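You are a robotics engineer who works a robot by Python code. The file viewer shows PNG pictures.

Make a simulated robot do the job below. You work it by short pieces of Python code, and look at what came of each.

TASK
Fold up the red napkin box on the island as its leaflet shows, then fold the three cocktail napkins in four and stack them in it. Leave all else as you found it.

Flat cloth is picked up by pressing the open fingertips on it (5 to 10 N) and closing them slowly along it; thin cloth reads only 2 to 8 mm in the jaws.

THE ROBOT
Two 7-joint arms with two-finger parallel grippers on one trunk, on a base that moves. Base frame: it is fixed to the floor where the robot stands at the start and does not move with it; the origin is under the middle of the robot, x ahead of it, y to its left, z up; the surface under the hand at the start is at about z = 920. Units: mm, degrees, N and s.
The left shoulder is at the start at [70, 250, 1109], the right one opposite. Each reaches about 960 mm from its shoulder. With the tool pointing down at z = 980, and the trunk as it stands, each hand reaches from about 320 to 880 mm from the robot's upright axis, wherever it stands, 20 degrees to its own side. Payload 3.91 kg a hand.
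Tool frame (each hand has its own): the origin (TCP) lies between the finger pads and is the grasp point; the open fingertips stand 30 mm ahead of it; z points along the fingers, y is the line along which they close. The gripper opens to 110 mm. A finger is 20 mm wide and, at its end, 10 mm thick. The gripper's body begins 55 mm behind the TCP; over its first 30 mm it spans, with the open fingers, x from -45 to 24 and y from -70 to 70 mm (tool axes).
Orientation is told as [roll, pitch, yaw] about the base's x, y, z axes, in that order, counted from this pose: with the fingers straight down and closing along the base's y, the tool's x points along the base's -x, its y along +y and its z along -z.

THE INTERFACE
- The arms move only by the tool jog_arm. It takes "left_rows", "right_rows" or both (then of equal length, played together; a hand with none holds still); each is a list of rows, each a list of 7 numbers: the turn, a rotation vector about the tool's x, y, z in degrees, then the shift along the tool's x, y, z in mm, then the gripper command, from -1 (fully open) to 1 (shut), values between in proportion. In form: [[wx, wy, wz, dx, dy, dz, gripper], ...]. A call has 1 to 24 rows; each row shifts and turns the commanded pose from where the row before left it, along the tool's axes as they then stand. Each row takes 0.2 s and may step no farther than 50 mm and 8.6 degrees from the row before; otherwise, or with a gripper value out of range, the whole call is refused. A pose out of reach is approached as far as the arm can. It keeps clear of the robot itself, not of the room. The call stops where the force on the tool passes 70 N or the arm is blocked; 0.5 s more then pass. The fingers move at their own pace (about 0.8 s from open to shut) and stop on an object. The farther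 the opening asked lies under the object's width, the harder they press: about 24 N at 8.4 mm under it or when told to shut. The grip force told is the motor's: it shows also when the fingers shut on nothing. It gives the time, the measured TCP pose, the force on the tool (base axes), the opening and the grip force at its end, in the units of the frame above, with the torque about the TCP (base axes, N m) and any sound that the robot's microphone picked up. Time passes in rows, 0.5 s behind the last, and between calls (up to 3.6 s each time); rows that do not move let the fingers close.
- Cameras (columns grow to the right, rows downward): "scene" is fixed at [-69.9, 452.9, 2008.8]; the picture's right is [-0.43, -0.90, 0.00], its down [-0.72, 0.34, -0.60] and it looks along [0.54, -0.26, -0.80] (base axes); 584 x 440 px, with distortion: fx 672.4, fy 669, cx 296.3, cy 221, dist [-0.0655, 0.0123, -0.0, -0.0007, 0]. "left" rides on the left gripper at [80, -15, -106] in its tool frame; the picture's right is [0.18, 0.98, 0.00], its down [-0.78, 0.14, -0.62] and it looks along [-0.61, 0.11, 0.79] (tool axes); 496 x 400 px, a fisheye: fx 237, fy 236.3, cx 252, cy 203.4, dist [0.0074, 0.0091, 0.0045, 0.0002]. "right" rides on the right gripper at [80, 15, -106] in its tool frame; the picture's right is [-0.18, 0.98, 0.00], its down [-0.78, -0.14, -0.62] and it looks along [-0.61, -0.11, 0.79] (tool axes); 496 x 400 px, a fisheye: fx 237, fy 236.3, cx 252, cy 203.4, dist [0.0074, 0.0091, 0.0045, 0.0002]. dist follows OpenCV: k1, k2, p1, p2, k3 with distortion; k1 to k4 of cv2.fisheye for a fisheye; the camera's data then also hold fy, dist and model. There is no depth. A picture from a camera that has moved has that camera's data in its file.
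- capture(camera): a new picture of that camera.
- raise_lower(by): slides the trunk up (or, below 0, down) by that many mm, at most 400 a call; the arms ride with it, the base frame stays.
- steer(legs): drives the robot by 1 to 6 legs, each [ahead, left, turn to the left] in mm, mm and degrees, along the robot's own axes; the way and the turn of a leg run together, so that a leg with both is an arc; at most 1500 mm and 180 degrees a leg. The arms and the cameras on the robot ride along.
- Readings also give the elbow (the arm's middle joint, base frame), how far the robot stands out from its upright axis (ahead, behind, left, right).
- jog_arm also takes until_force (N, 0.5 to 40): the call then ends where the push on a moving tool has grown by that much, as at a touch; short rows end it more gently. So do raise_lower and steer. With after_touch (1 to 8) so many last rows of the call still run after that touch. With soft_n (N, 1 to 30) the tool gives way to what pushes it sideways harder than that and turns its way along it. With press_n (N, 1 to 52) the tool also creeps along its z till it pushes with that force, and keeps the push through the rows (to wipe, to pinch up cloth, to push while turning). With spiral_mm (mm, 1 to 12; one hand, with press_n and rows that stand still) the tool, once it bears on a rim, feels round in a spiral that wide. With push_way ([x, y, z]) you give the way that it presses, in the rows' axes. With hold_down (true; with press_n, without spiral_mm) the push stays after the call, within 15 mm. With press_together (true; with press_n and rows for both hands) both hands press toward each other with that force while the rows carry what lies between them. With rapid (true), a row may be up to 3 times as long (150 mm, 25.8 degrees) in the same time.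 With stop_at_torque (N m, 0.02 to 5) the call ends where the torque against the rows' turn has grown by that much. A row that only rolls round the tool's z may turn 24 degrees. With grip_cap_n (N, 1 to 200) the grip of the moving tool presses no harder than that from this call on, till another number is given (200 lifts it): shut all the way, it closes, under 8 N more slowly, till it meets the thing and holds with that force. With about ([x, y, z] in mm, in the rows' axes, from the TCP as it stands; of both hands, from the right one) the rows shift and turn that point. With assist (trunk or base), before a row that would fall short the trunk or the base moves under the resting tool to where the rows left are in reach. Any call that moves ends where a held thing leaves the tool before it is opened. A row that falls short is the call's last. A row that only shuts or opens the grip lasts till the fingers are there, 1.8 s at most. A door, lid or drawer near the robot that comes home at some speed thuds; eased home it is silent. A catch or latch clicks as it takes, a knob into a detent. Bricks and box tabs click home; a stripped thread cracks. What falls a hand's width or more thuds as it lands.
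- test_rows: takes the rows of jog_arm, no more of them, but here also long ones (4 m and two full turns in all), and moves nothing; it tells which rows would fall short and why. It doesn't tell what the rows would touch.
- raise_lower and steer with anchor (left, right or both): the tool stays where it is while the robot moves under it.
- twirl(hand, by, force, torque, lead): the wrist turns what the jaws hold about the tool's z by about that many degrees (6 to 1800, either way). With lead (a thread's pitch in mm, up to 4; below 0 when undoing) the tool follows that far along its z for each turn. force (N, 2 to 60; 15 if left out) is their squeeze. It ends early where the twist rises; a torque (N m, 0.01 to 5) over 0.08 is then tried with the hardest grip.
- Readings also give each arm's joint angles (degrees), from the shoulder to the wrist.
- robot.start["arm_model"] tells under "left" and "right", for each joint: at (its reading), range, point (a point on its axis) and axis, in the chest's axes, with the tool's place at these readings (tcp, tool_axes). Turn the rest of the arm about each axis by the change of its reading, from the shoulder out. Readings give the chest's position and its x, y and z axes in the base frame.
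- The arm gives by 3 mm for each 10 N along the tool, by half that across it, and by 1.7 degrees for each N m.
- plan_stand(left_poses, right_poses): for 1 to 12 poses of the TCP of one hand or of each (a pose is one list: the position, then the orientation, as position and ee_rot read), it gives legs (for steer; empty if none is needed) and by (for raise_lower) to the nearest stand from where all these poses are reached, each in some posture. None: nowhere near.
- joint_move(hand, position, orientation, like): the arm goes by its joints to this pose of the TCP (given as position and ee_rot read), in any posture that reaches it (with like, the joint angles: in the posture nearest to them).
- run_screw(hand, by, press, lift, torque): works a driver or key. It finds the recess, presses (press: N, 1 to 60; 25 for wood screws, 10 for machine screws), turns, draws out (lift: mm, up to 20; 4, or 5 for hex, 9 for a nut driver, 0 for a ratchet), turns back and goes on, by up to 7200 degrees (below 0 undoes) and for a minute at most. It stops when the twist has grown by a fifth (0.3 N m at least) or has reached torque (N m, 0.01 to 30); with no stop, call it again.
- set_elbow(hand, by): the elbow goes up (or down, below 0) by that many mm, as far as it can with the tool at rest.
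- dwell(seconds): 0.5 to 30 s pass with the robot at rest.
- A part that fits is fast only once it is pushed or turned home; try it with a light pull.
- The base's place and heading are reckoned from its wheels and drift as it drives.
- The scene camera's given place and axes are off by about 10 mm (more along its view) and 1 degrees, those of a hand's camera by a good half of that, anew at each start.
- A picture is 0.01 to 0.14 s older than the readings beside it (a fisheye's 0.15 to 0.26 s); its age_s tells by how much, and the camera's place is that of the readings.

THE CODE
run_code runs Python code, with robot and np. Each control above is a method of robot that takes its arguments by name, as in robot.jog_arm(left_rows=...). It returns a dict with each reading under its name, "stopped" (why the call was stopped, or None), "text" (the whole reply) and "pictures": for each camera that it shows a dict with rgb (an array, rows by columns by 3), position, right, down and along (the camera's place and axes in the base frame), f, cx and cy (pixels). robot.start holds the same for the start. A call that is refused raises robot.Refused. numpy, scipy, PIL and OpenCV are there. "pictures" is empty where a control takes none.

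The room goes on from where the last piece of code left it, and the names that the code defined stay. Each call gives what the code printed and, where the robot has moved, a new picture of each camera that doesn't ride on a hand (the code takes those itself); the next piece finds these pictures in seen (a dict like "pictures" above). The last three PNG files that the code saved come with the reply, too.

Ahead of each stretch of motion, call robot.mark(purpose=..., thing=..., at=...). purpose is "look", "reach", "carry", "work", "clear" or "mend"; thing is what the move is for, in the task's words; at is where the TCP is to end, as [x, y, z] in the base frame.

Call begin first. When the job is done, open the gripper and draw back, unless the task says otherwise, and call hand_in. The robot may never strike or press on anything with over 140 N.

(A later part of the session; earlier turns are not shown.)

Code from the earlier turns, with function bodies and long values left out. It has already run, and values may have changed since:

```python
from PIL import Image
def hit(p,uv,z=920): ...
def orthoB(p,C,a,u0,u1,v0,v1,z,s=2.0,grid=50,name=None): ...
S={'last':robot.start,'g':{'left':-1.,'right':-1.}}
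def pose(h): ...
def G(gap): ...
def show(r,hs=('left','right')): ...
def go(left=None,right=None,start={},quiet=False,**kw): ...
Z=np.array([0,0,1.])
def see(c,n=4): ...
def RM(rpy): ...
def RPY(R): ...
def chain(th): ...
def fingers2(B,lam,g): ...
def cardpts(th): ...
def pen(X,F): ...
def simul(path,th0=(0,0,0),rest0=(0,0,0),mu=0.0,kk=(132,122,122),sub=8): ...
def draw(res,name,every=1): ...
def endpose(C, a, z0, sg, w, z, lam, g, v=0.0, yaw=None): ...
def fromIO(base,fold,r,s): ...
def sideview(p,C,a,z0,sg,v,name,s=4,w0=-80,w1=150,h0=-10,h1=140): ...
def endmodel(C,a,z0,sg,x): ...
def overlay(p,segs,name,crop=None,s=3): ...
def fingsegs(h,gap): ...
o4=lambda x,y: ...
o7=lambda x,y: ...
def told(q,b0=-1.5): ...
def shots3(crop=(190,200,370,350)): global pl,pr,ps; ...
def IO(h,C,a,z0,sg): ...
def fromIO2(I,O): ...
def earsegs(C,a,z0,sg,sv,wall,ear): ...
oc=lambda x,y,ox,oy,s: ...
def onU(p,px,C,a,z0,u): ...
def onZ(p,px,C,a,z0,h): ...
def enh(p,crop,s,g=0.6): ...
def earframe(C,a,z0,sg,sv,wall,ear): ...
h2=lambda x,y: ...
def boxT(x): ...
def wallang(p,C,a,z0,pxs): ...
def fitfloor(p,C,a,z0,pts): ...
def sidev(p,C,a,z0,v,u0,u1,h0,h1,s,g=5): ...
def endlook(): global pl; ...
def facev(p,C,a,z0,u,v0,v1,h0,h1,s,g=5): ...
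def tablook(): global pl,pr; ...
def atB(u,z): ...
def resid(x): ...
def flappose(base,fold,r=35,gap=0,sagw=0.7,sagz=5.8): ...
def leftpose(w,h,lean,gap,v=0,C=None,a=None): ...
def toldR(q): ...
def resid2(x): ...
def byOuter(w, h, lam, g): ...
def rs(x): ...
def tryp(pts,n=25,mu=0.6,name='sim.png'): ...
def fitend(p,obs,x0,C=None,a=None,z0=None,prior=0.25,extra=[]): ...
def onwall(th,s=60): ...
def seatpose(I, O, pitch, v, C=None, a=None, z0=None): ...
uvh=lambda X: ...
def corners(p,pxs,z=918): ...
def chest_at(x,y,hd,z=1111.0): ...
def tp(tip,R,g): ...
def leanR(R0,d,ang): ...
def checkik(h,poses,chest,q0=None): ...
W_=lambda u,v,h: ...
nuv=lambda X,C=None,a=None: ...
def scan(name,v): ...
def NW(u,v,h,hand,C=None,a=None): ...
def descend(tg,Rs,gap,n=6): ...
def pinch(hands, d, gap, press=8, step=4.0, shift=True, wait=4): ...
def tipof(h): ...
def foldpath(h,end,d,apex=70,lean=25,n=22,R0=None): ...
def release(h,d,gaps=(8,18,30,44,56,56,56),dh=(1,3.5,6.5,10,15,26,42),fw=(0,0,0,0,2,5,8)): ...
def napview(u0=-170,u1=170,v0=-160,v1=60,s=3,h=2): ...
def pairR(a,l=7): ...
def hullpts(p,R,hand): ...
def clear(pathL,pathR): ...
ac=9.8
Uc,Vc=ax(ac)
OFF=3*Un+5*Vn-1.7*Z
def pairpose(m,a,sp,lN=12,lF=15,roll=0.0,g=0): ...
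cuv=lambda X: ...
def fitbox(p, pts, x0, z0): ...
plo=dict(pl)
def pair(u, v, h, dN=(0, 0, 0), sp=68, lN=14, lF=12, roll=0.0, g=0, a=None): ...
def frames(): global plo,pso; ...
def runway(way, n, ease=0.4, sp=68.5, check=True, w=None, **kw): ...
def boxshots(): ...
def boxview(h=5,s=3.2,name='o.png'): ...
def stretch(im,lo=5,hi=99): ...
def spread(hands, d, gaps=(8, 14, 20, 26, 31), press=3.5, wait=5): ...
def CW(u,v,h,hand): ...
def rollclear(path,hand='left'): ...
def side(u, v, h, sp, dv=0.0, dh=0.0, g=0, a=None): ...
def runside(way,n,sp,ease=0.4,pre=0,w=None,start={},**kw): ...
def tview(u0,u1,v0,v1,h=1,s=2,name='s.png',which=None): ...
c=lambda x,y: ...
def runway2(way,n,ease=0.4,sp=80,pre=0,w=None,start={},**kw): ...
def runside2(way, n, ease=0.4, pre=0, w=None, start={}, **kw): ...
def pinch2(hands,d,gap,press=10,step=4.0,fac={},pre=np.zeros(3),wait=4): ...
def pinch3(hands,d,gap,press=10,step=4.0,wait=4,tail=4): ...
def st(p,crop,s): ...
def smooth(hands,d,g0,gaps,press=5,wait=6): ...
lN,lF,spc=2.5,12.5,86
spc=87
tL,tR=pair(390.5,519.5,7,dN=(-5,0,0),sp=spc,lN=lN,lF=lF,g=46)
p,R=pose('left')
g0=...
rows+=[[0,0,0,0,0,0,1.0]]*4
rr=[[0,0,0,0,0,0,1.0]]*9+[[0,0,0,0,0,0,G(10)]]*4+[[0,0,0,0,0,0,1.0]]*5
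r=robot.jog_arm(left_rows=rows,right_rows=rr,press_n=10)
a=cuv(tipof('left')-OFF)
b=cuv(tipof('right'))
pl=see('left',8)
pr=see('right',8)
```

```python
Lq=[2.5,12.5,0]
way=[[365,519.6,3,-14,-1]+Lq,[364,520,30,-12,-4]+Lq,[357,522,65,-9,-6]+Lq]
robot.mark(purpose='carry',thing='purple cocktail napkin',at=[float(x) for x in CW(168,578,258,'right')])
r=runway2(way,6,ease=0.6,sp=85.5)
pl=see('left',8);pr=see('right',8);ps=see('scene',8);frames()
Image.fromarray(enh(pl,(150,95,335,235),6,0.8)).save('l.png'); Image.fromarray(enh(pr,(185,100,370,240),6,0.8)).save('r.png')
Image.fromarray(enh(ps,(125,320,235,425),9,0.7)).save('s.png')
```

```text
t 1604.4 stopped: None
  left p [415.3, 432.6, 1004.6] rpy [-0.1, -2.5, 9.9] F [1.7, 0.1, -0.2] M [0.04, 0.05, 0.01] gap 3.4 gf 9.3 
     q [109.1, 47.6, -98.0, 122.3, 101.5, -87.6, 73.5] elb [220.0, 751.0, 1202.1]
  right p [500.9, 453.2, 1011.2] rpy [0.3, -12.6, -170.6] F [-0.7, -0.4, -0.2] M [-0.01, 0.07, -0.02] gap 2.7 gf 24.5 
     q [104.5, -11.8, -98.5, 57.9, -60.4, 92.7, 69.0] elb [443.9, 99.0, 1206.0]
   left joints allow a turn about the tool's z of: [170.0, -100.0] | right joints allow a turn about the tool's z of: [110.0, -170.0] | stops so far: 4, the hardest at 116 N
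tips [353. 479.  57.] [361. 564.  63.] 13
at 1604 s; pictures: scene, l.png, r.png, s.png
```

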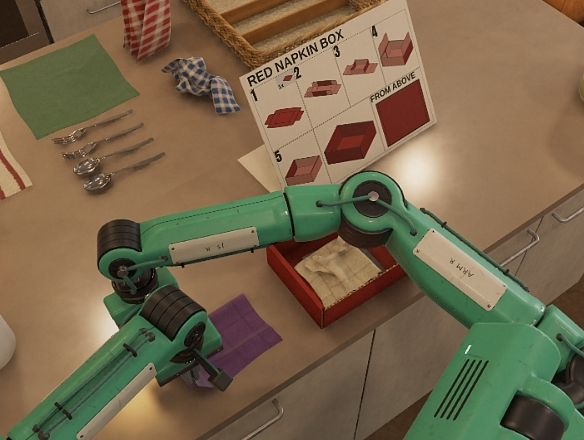

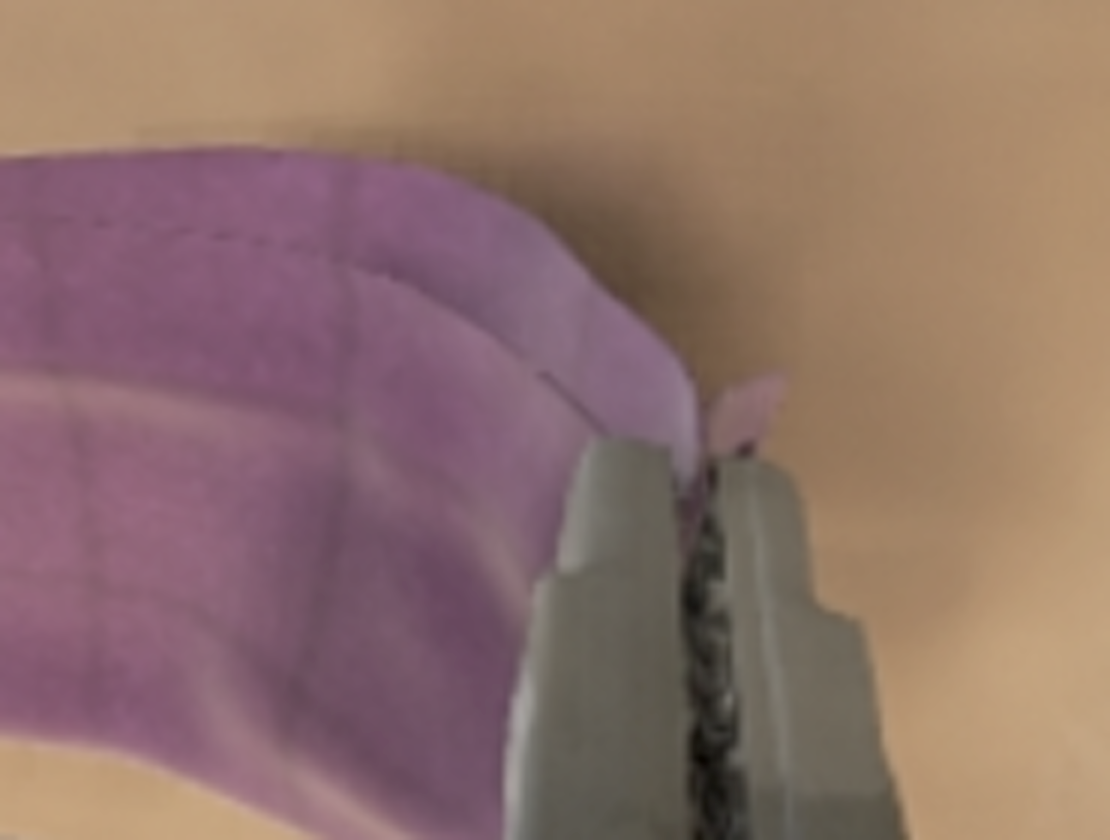

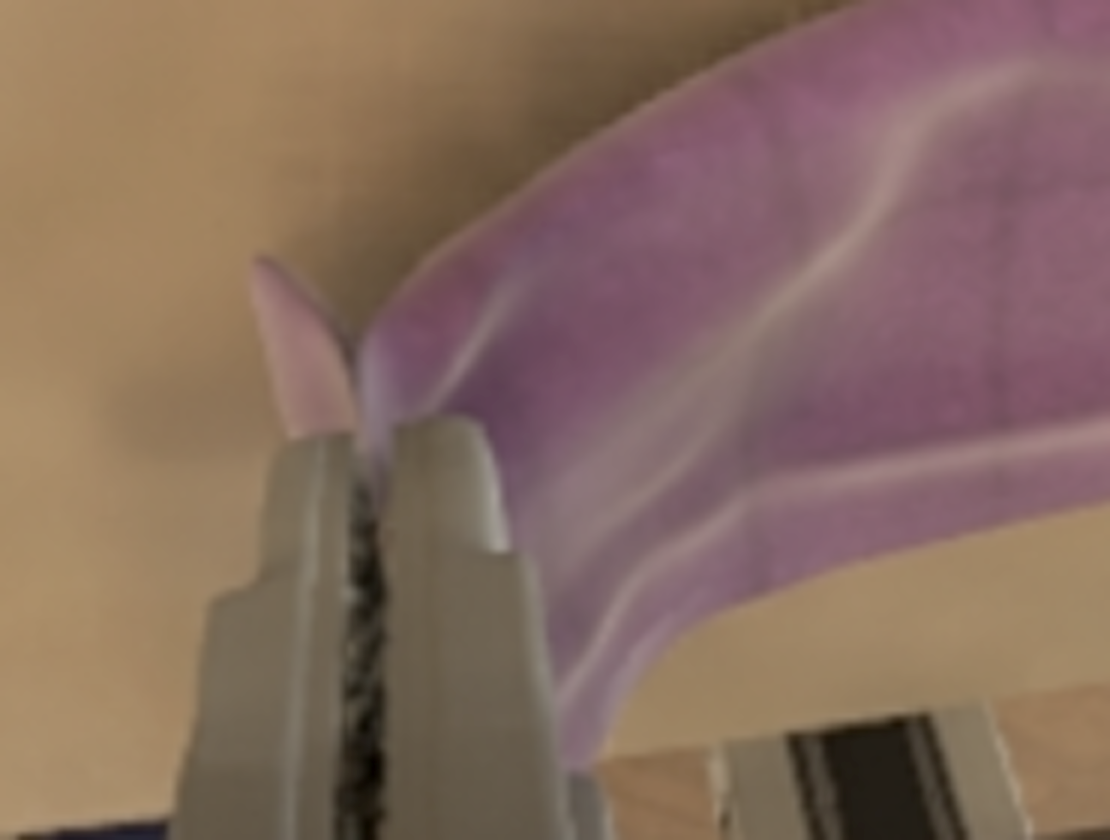

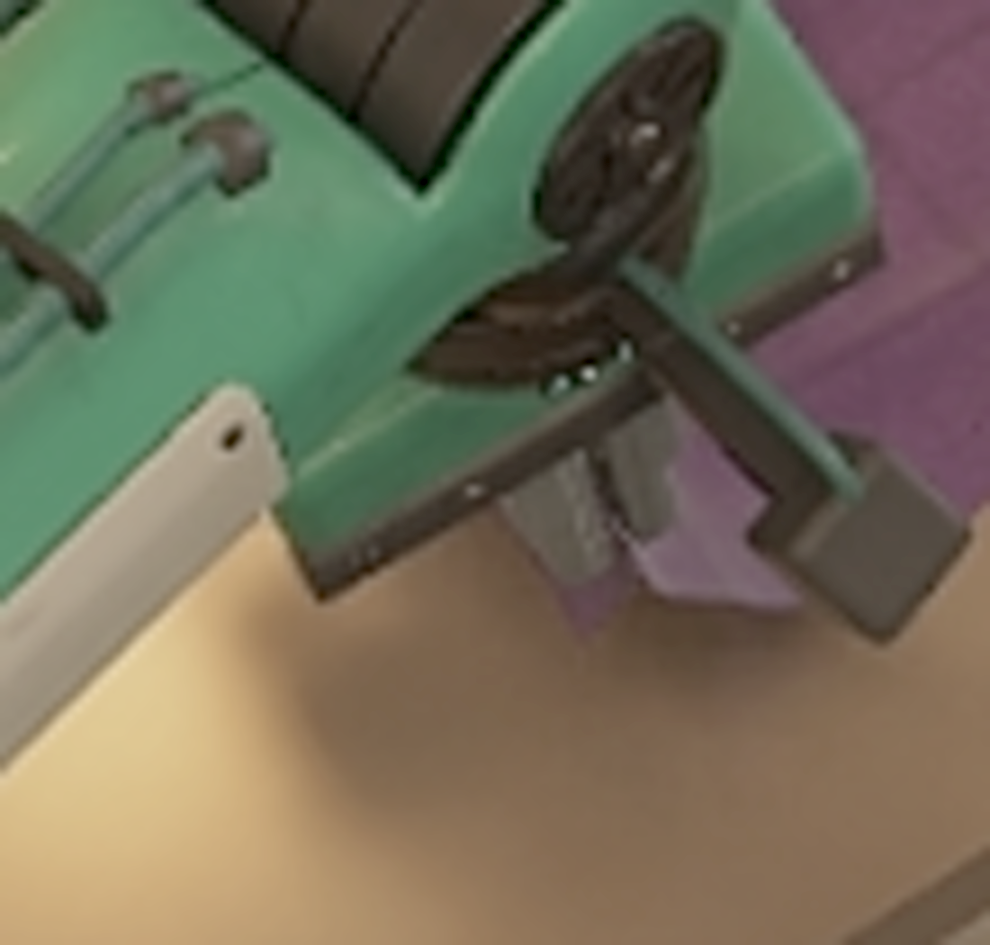

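```python
way=[[357,521.5,60,-8,-6]+Lq,[326,526,127,-5,-8]+Lq,[255,531,194,-2,-9]+Lq,[168,534,225,0,-9]+Lq]
r=runway2(way,15,ease=0.6,sp=85.3)
pl=see('left',8);pr=see('right',8);ps=see('scene',8);frames()
Image.fromarray(enh(pl,(190,70,310,245),6,0.8)).save('l.png'); Image.fromarray(enh(pr,(205,50,325,235),6,0.8)).save('r.png')
Image.fromarray(enh(ps,(230,200,400,345),7,0.7)).save('s.png')
```

```text
t 1607.9 stopped: None
  left p [458.8, 250.4, 1167.7] rpy [-0.2, -2.5, 9.8] F [3.2, 0.4, 0.1] M [0.0, 0.01, -0.01] gap 3.4 gf 8.8 
     q [121.1, 18.5, -89.5, 98.0, 118.1, -95.3, 80.8] elb [310.0, 590.8, 1311.9]
  right p [547.4, 262.1, 1177.6] rpy [-0.2, -12.6, -170.0] F [-2.3, -0.6, -0.7] M [0.01, 0.12, -0.04] gap 2.7 gf 23.6 
     q [117.7, 12.4, -94.3, 72.3, -53.2, 105.4, 63.7] elb [448.1, -70.0, 1294.9]
   left joints allow a turn about the tool's z of: [260.0, -120.0] | right joints allow a turn about the tool's z of: [140.0, -160.0] | stops so far: 4, the hardest at 116 N
tips [166. 491. 220.] [165. 577. 229.] 13
at 1608 s; pictures: scene, l.png, r.png, s.png
```

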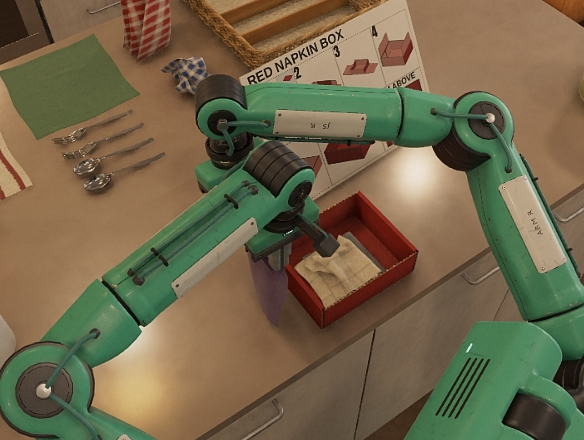

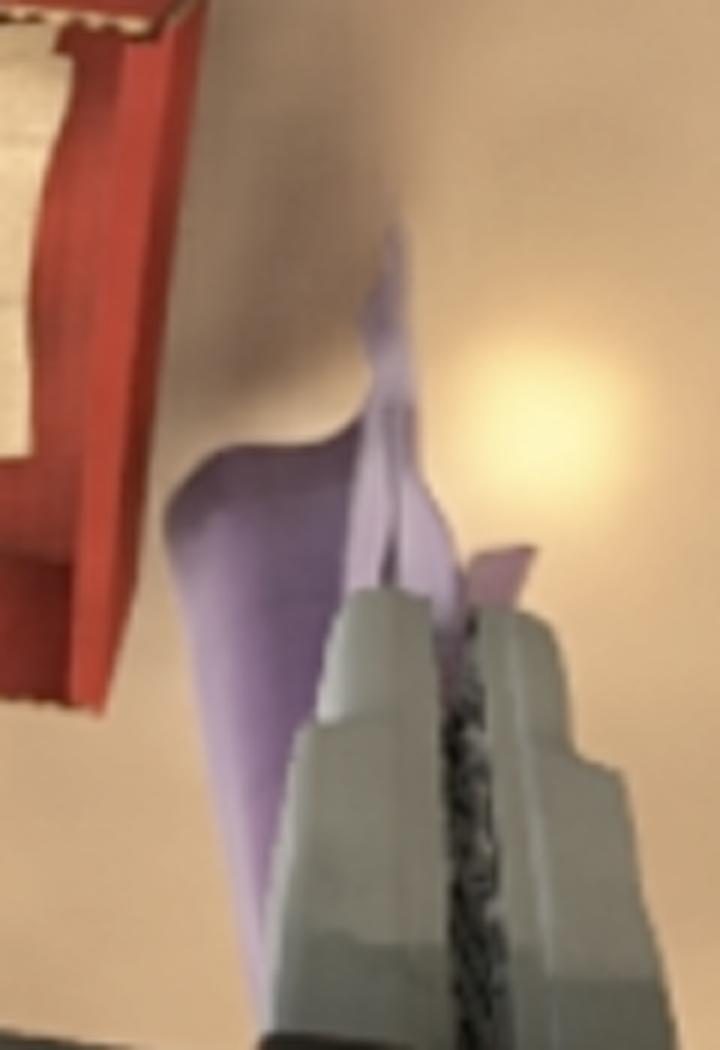

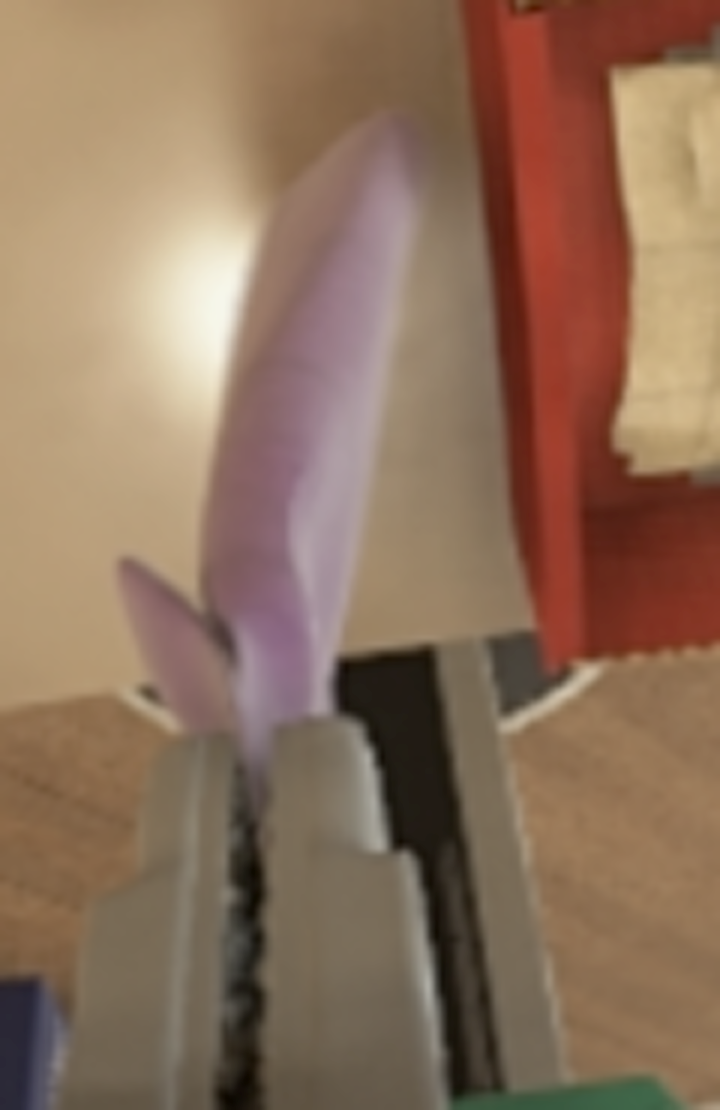

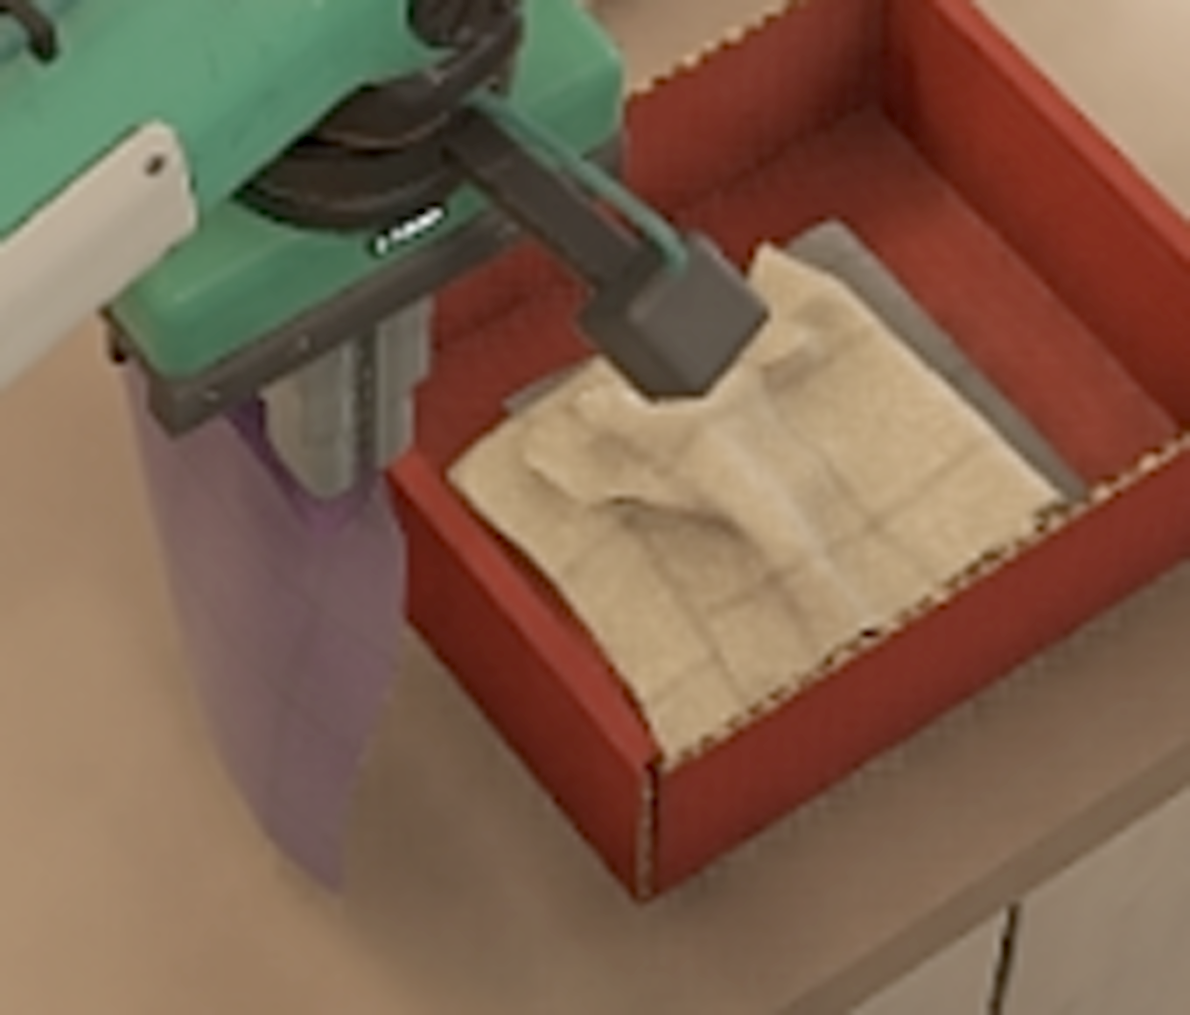

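```python
print(np.round(cuv(hit(plo,[oc(395,215,190,70,6)],919+35))),np.round(cuv(hit(pr,[oc(410,110,205,50,6)],919+35))))
way=[[166,534,225,0,-9]+Lq,[146,534,223,-8,-9]+Lq,[90,531,208,-6,-9]+Lq,[18,531,174,1,-8]+Lq,[-45,531,143,5,-7]+Lq]
robot.mark(purpose='carry',thing='purple cocktail napkin',at=[float(x) for x in CW(-47,579,176,'right')])
r=runway2(way,22,ease=0.6,sp=84.2)
boxshots(); boxview(14,2.4); Image.fromarray(enh(pl,(200,60,390,220),6,0.7)).save('l.png')
Image.fromarray(enh(pr,(130,70,290,210),7,0.7)).save('r.png')
```

```text
[160. 493.  35.] [125. 588.  35.]
t 1613.1 stopped: None
  left p [492.3, 43.9, 1085.0] rpy [0.6, -2.4, 9.8] F [1.9, -0.1, -0.1] M [0.02, 0.02, 0.0] gap 3.4 gf 8.6 
     q [115.2, -10.7, -93.2, 75.7, 113.2, -89.0, 85.3] elb [368.1, 395.9, 1277.0]
  right p [579.7, 51.2, 1094.6] rpy [-0.4, -12.6, -170.0] F [-1.0, 0.0, -0.2] M [0.0, 0.1, -0.03] gap 2.7 gf 23.7 
     q [113.5, 40.3, -98.5, 91.9, -61.8, 103.7, 53.2] elb [423.3, -254.0, 1237.0]
   left joints allow a turn about the tool's z of: [260.0, -100.0] | right joints allow a turn about the tool's z of: [140.0, -160.0] | stops so far: 4, the hardest at 116 N
tips [-43. 489. 138.] [-48. 573. 146.] 12
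at 1613 s; pictures: scene, o.png, l.png, r.png
```

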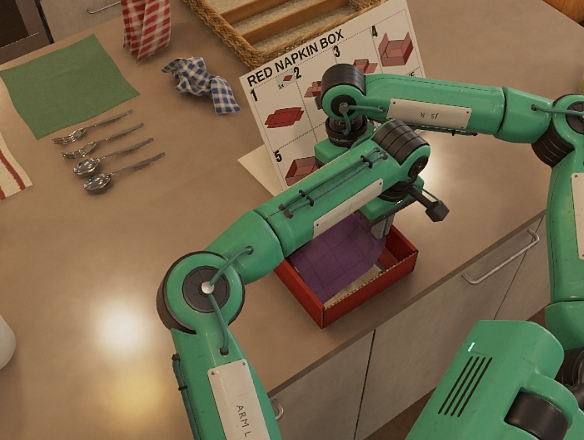

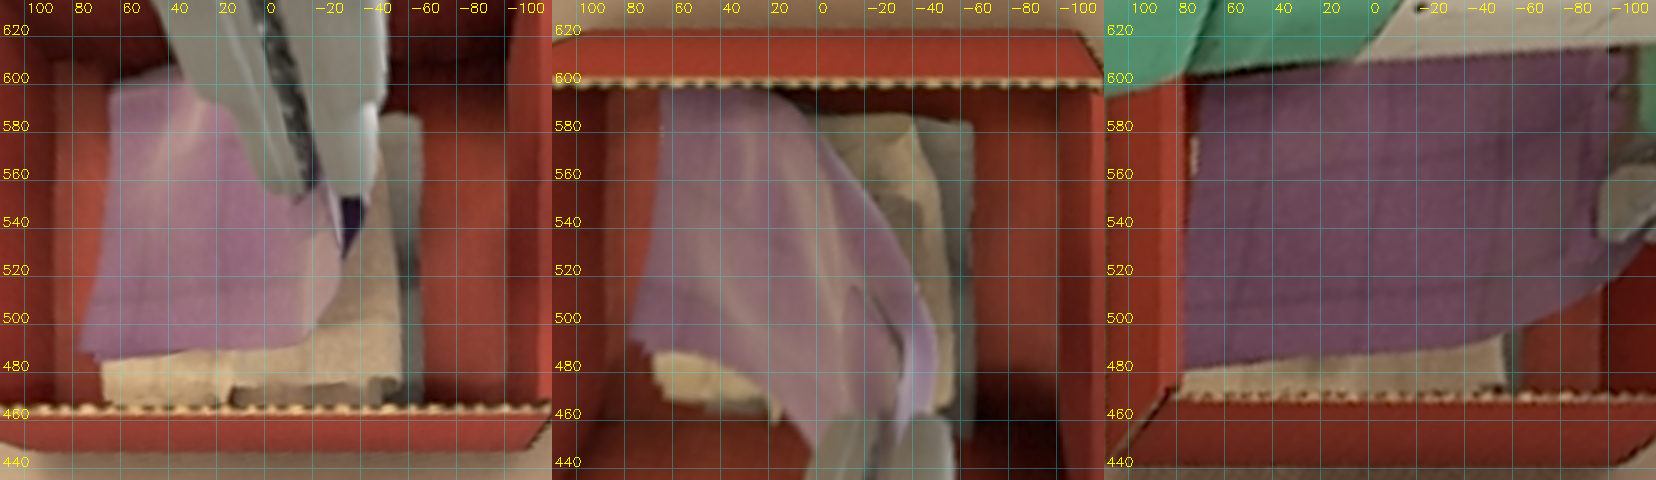

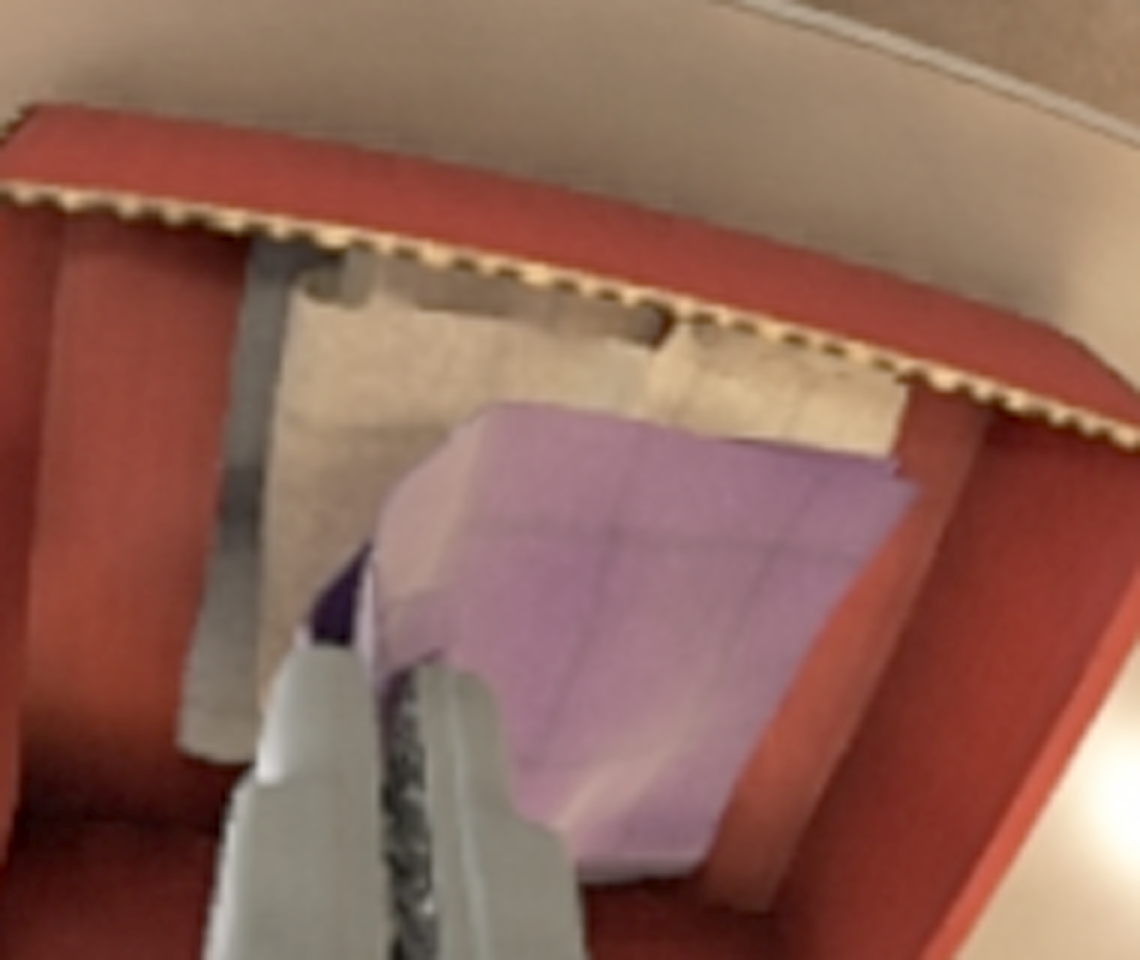

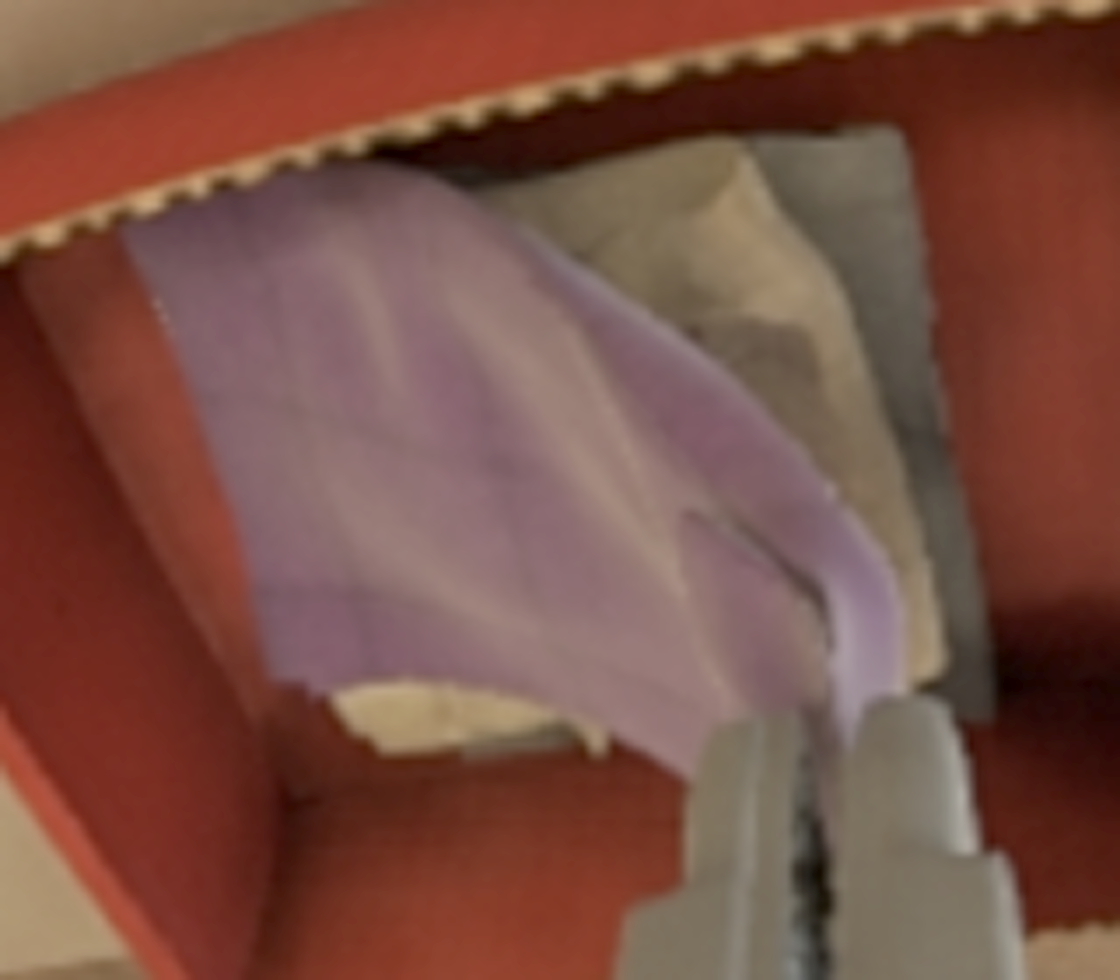

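```python
way=[[-45.5,531,142,5,-7.5]+Lq,[-56,531,116,3,-8]+Lq,[-48,532,97,1,-7]+Lq,[-24,534,84,0,-4]+Lq,[2,536,64,0,-2]+Lq,[20,537.5,42,1,0]+Lq]
robot.mark(purpose='work',thing='purple cocktail napkin',at=[float(x) for x in CW(20,586,44,'right')])
r=runway2(way,18,ease=0.5,sp=84.2)
boxshots(); boxview(20,2.4); Image.fromarray(enh(pl,(150,90,370,240),5,0.7)).save('l.png')
Image.fromarray(enh(pr,(130,90,350,240),5,0.7)).save('r.png')
```

```text
t 1617.6 stopped: None
  left p [487.0, 110.5, 989.9] rpy [0.0, -2.5, 9.9] F [1.4, -0.2, -0.3] M [0.03, 0.03, 0.0] gap 3.4 gf 8.7 
     q [109.4, -1.4, -100.1, 90.6, 106.8, -79.6, 88.8] elb [382.2, 462.8, 1241.1]
  right p [574.5, 120.9, 989.6] rpy [0.3, -12.6, -170.1] F [-0.5, 0.1, 0.1] M [-0.02, 0.1, -0.03] gap 2.7 gf 24.1 
     q [105.4, 33.2, -101.9, 93.4, -67.0, 92.8, 58.4] elb [456.1, -207.1, 1199.1]
   left joints allow a turn about the tool's z of: [170.0, -100.0] | right joints allow a turn about the tool's z of: [130.0, -160.0] | stops so far: 4, the hardest at 116 N
tips [ 23. 495.  43.] [ 21. 580.  41.] 12
at 1618 s; pictures: scene, o.png, l.png, r.png
```

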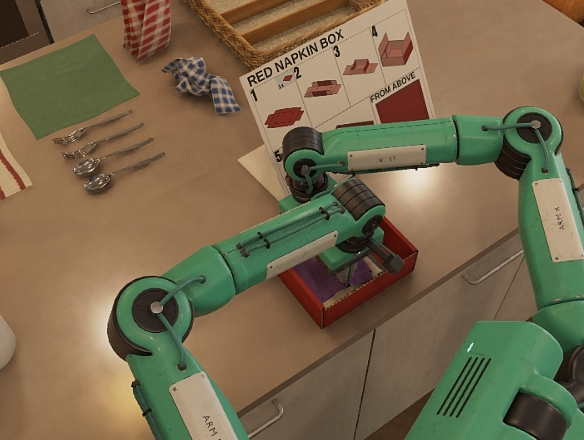

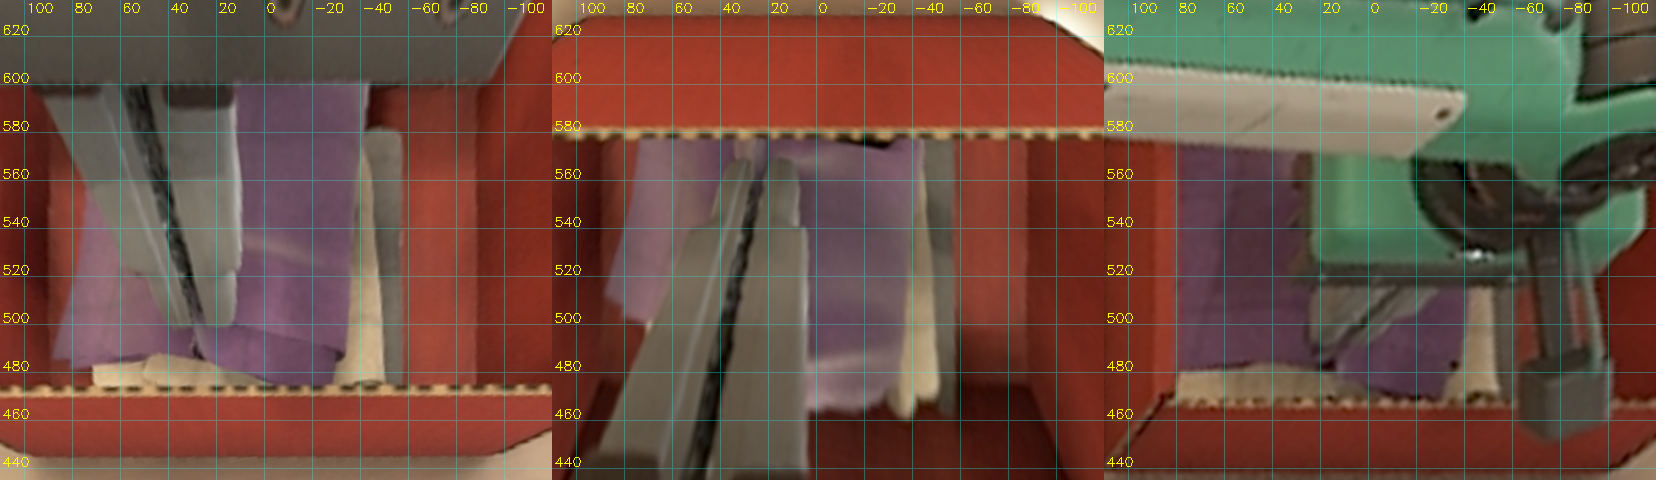

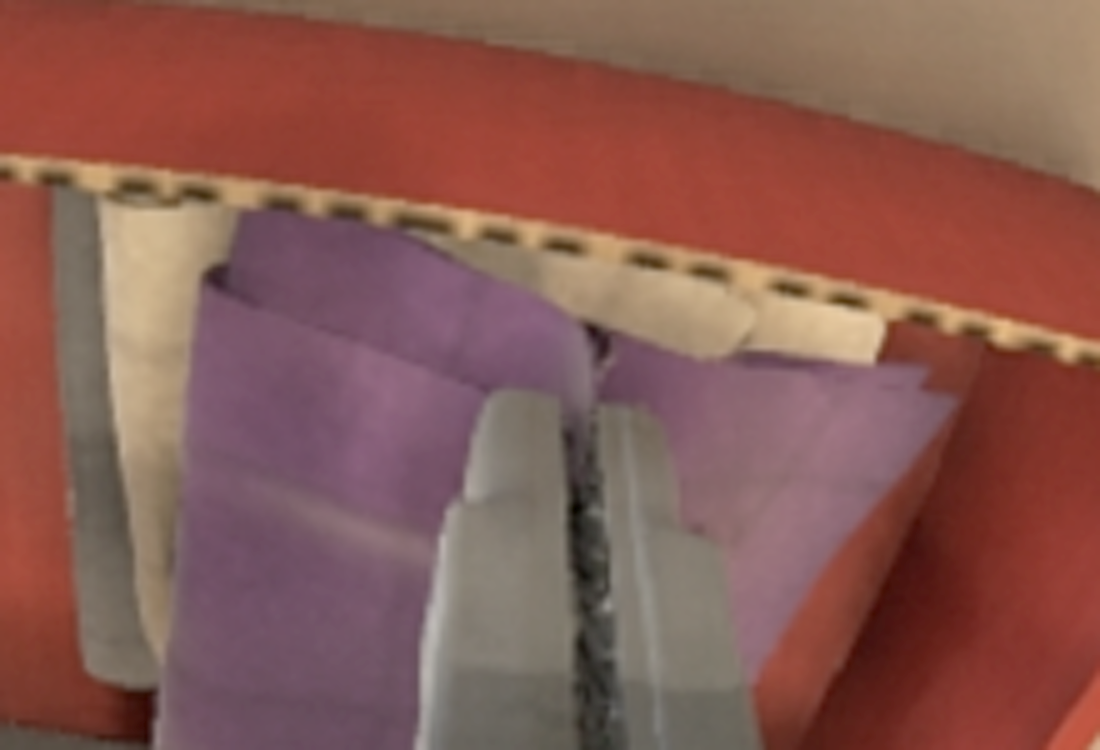

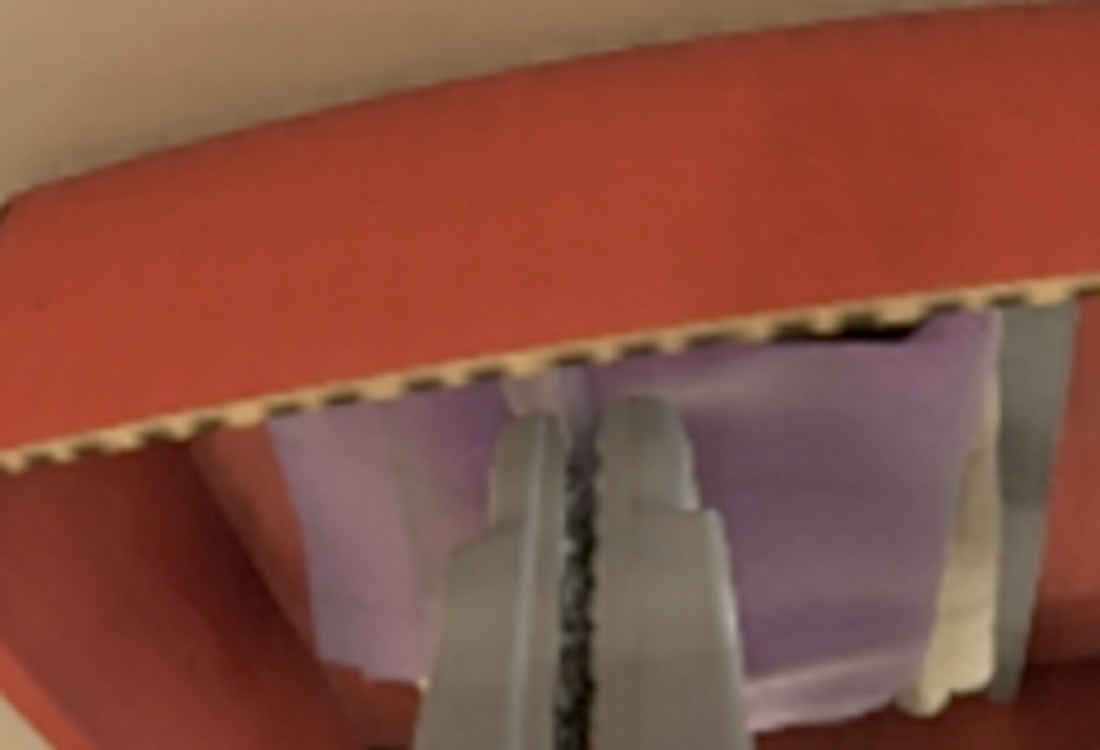

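```python
pl=see('left',12);pr=see('right',12);ps=see('scene',12);frames()
Image.fromarray(enh(pl,(235,140,305,200),16,0.7)).save('l.png'); Image.fromarray(enh(pr,(215,150,285,205),16,0.7)).save('r.png'); Image.fromarray(enh(ps,(305,262,375,312),16,0.55)).save('s.png')
```

```text
at 1618 s; pictures: l.png, r.png, s.png
```

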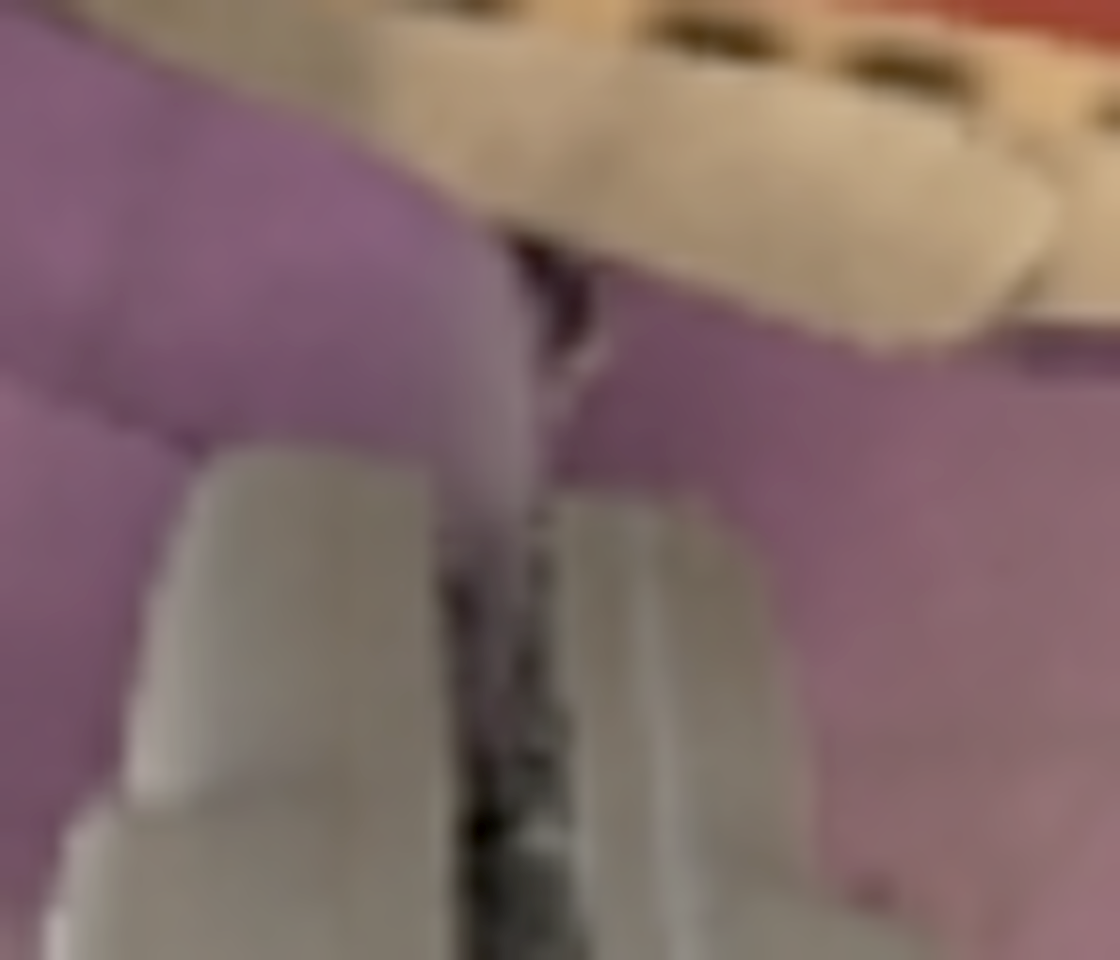

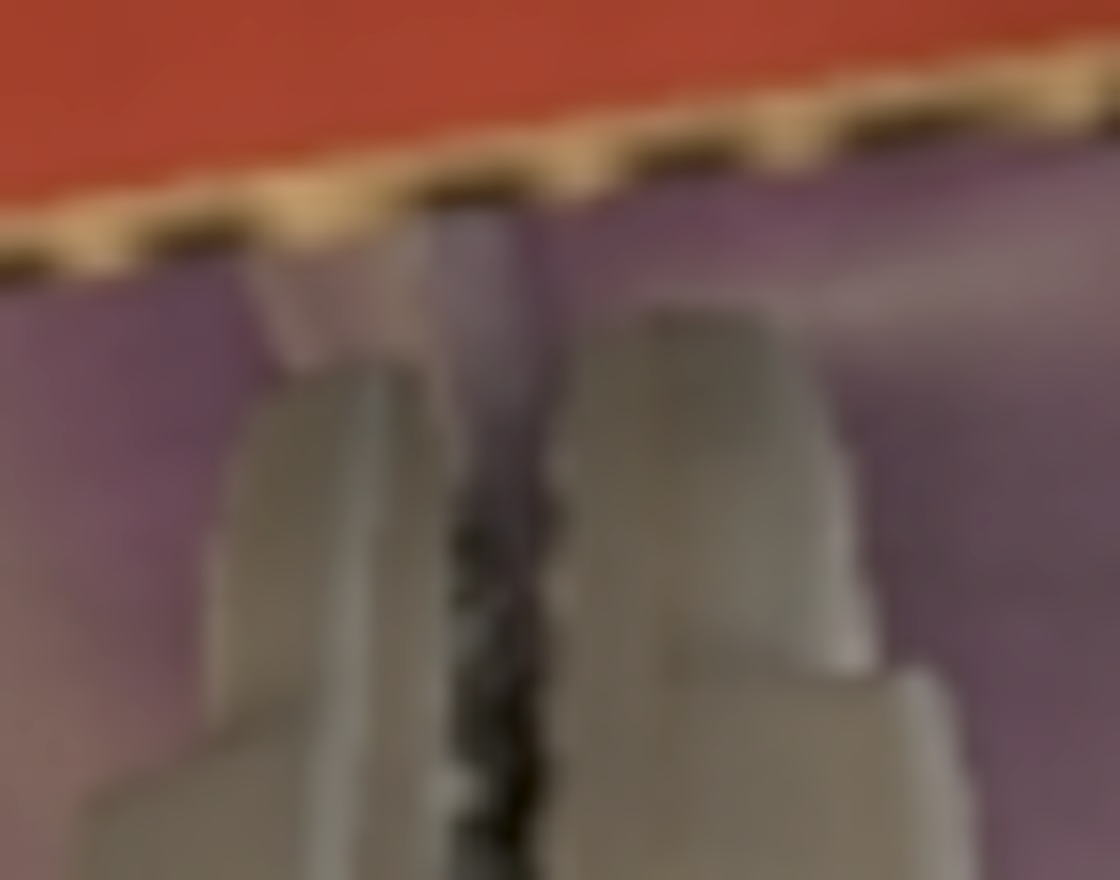

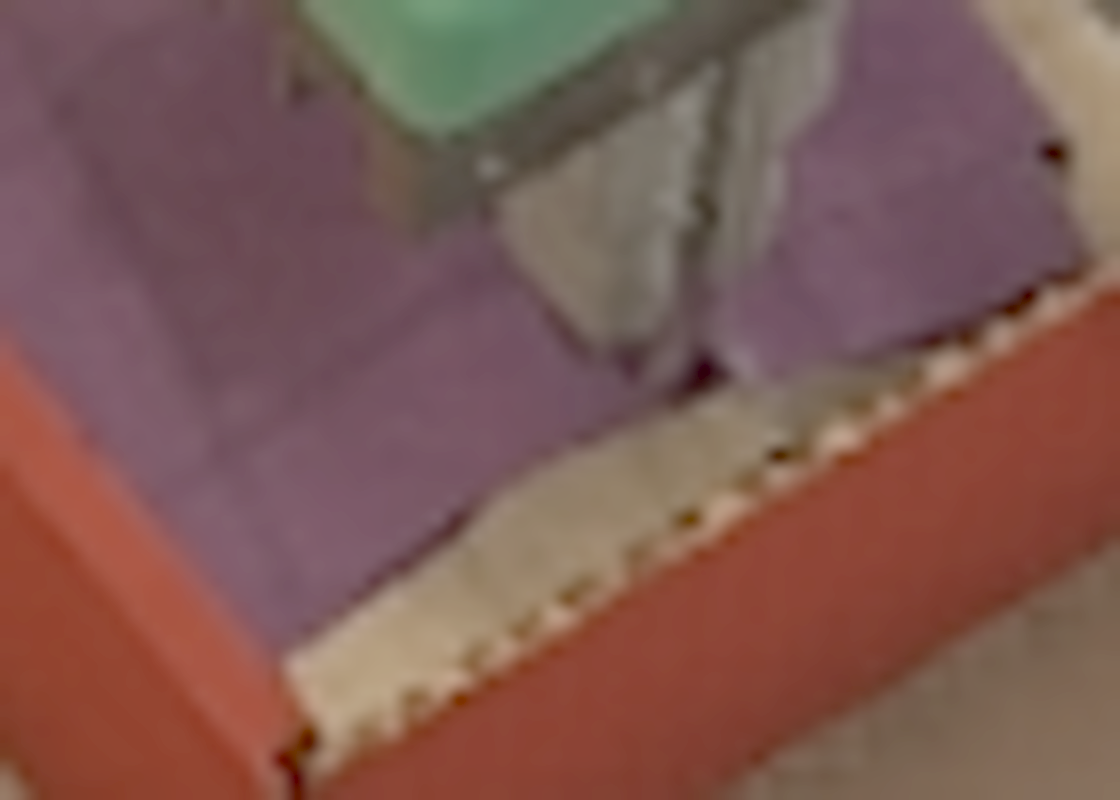

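```python
way=[[22,537.5,42,2,1]+Lq,[31,537.5,51,3,1]+Lq,[30,537.5,40,3,0]+Lq,[24.5,537.5,26,3,0]+Lq,[23,537.5,14.5,3,0]+Lq]
r=runway2(way,9,ease=0.5,sp=84.2)
pl=see('left',12);pr=see('right',12);ps=see('scene',12);frames()
Image.fromarray(enh(pl,(205,140,345,225),8,0.7)).save('l.png'); Image.fromarray(enh(pr,(175,150,315,235),8,0.7)).save('r.png'); Image.fromarray(enh(ps,(305,262,375,312),16,0.55)).save('s.png')
```

```text
t 1619.8 stopped: None
  left p [487.6, 111.1, 962.0] rpy [0.0, -2.5, 9.3] F [1.0, 0.1, 1.1] M [0.0, 0.04, 0.0] gap 3.4 gf 8.9 
     q [107.5, -1.7, -102.2, 91.1, 104.9, -77.4, 88.9] elb [386.0, 462.1, 1227.8]
  right p [573.7, 120.7, 964.0] rpy [-0.3, -12.5, -170.5] F [-0.1, 0.2, 1.6] M [0.01, 0.1, -0.03] gap 2.7 gf 23.9 
     q [103.1, 33.7, -102.5, 94.2, -68.8, 90.3, 58.9] elb [458.0, -210.0, 1186.0]
   left joints allow a turn about the tool's z of: [170.0, -100.0] | right joints allow a turn about the tool's z of: [130.0, -160.0] | stops so far: 4, the hardest at 116 N
tips [ 24. 496.  15.] [ 21. 579.  16.] 12
at 1620 s; pictures: scene, l.png, r.png, s.png
```

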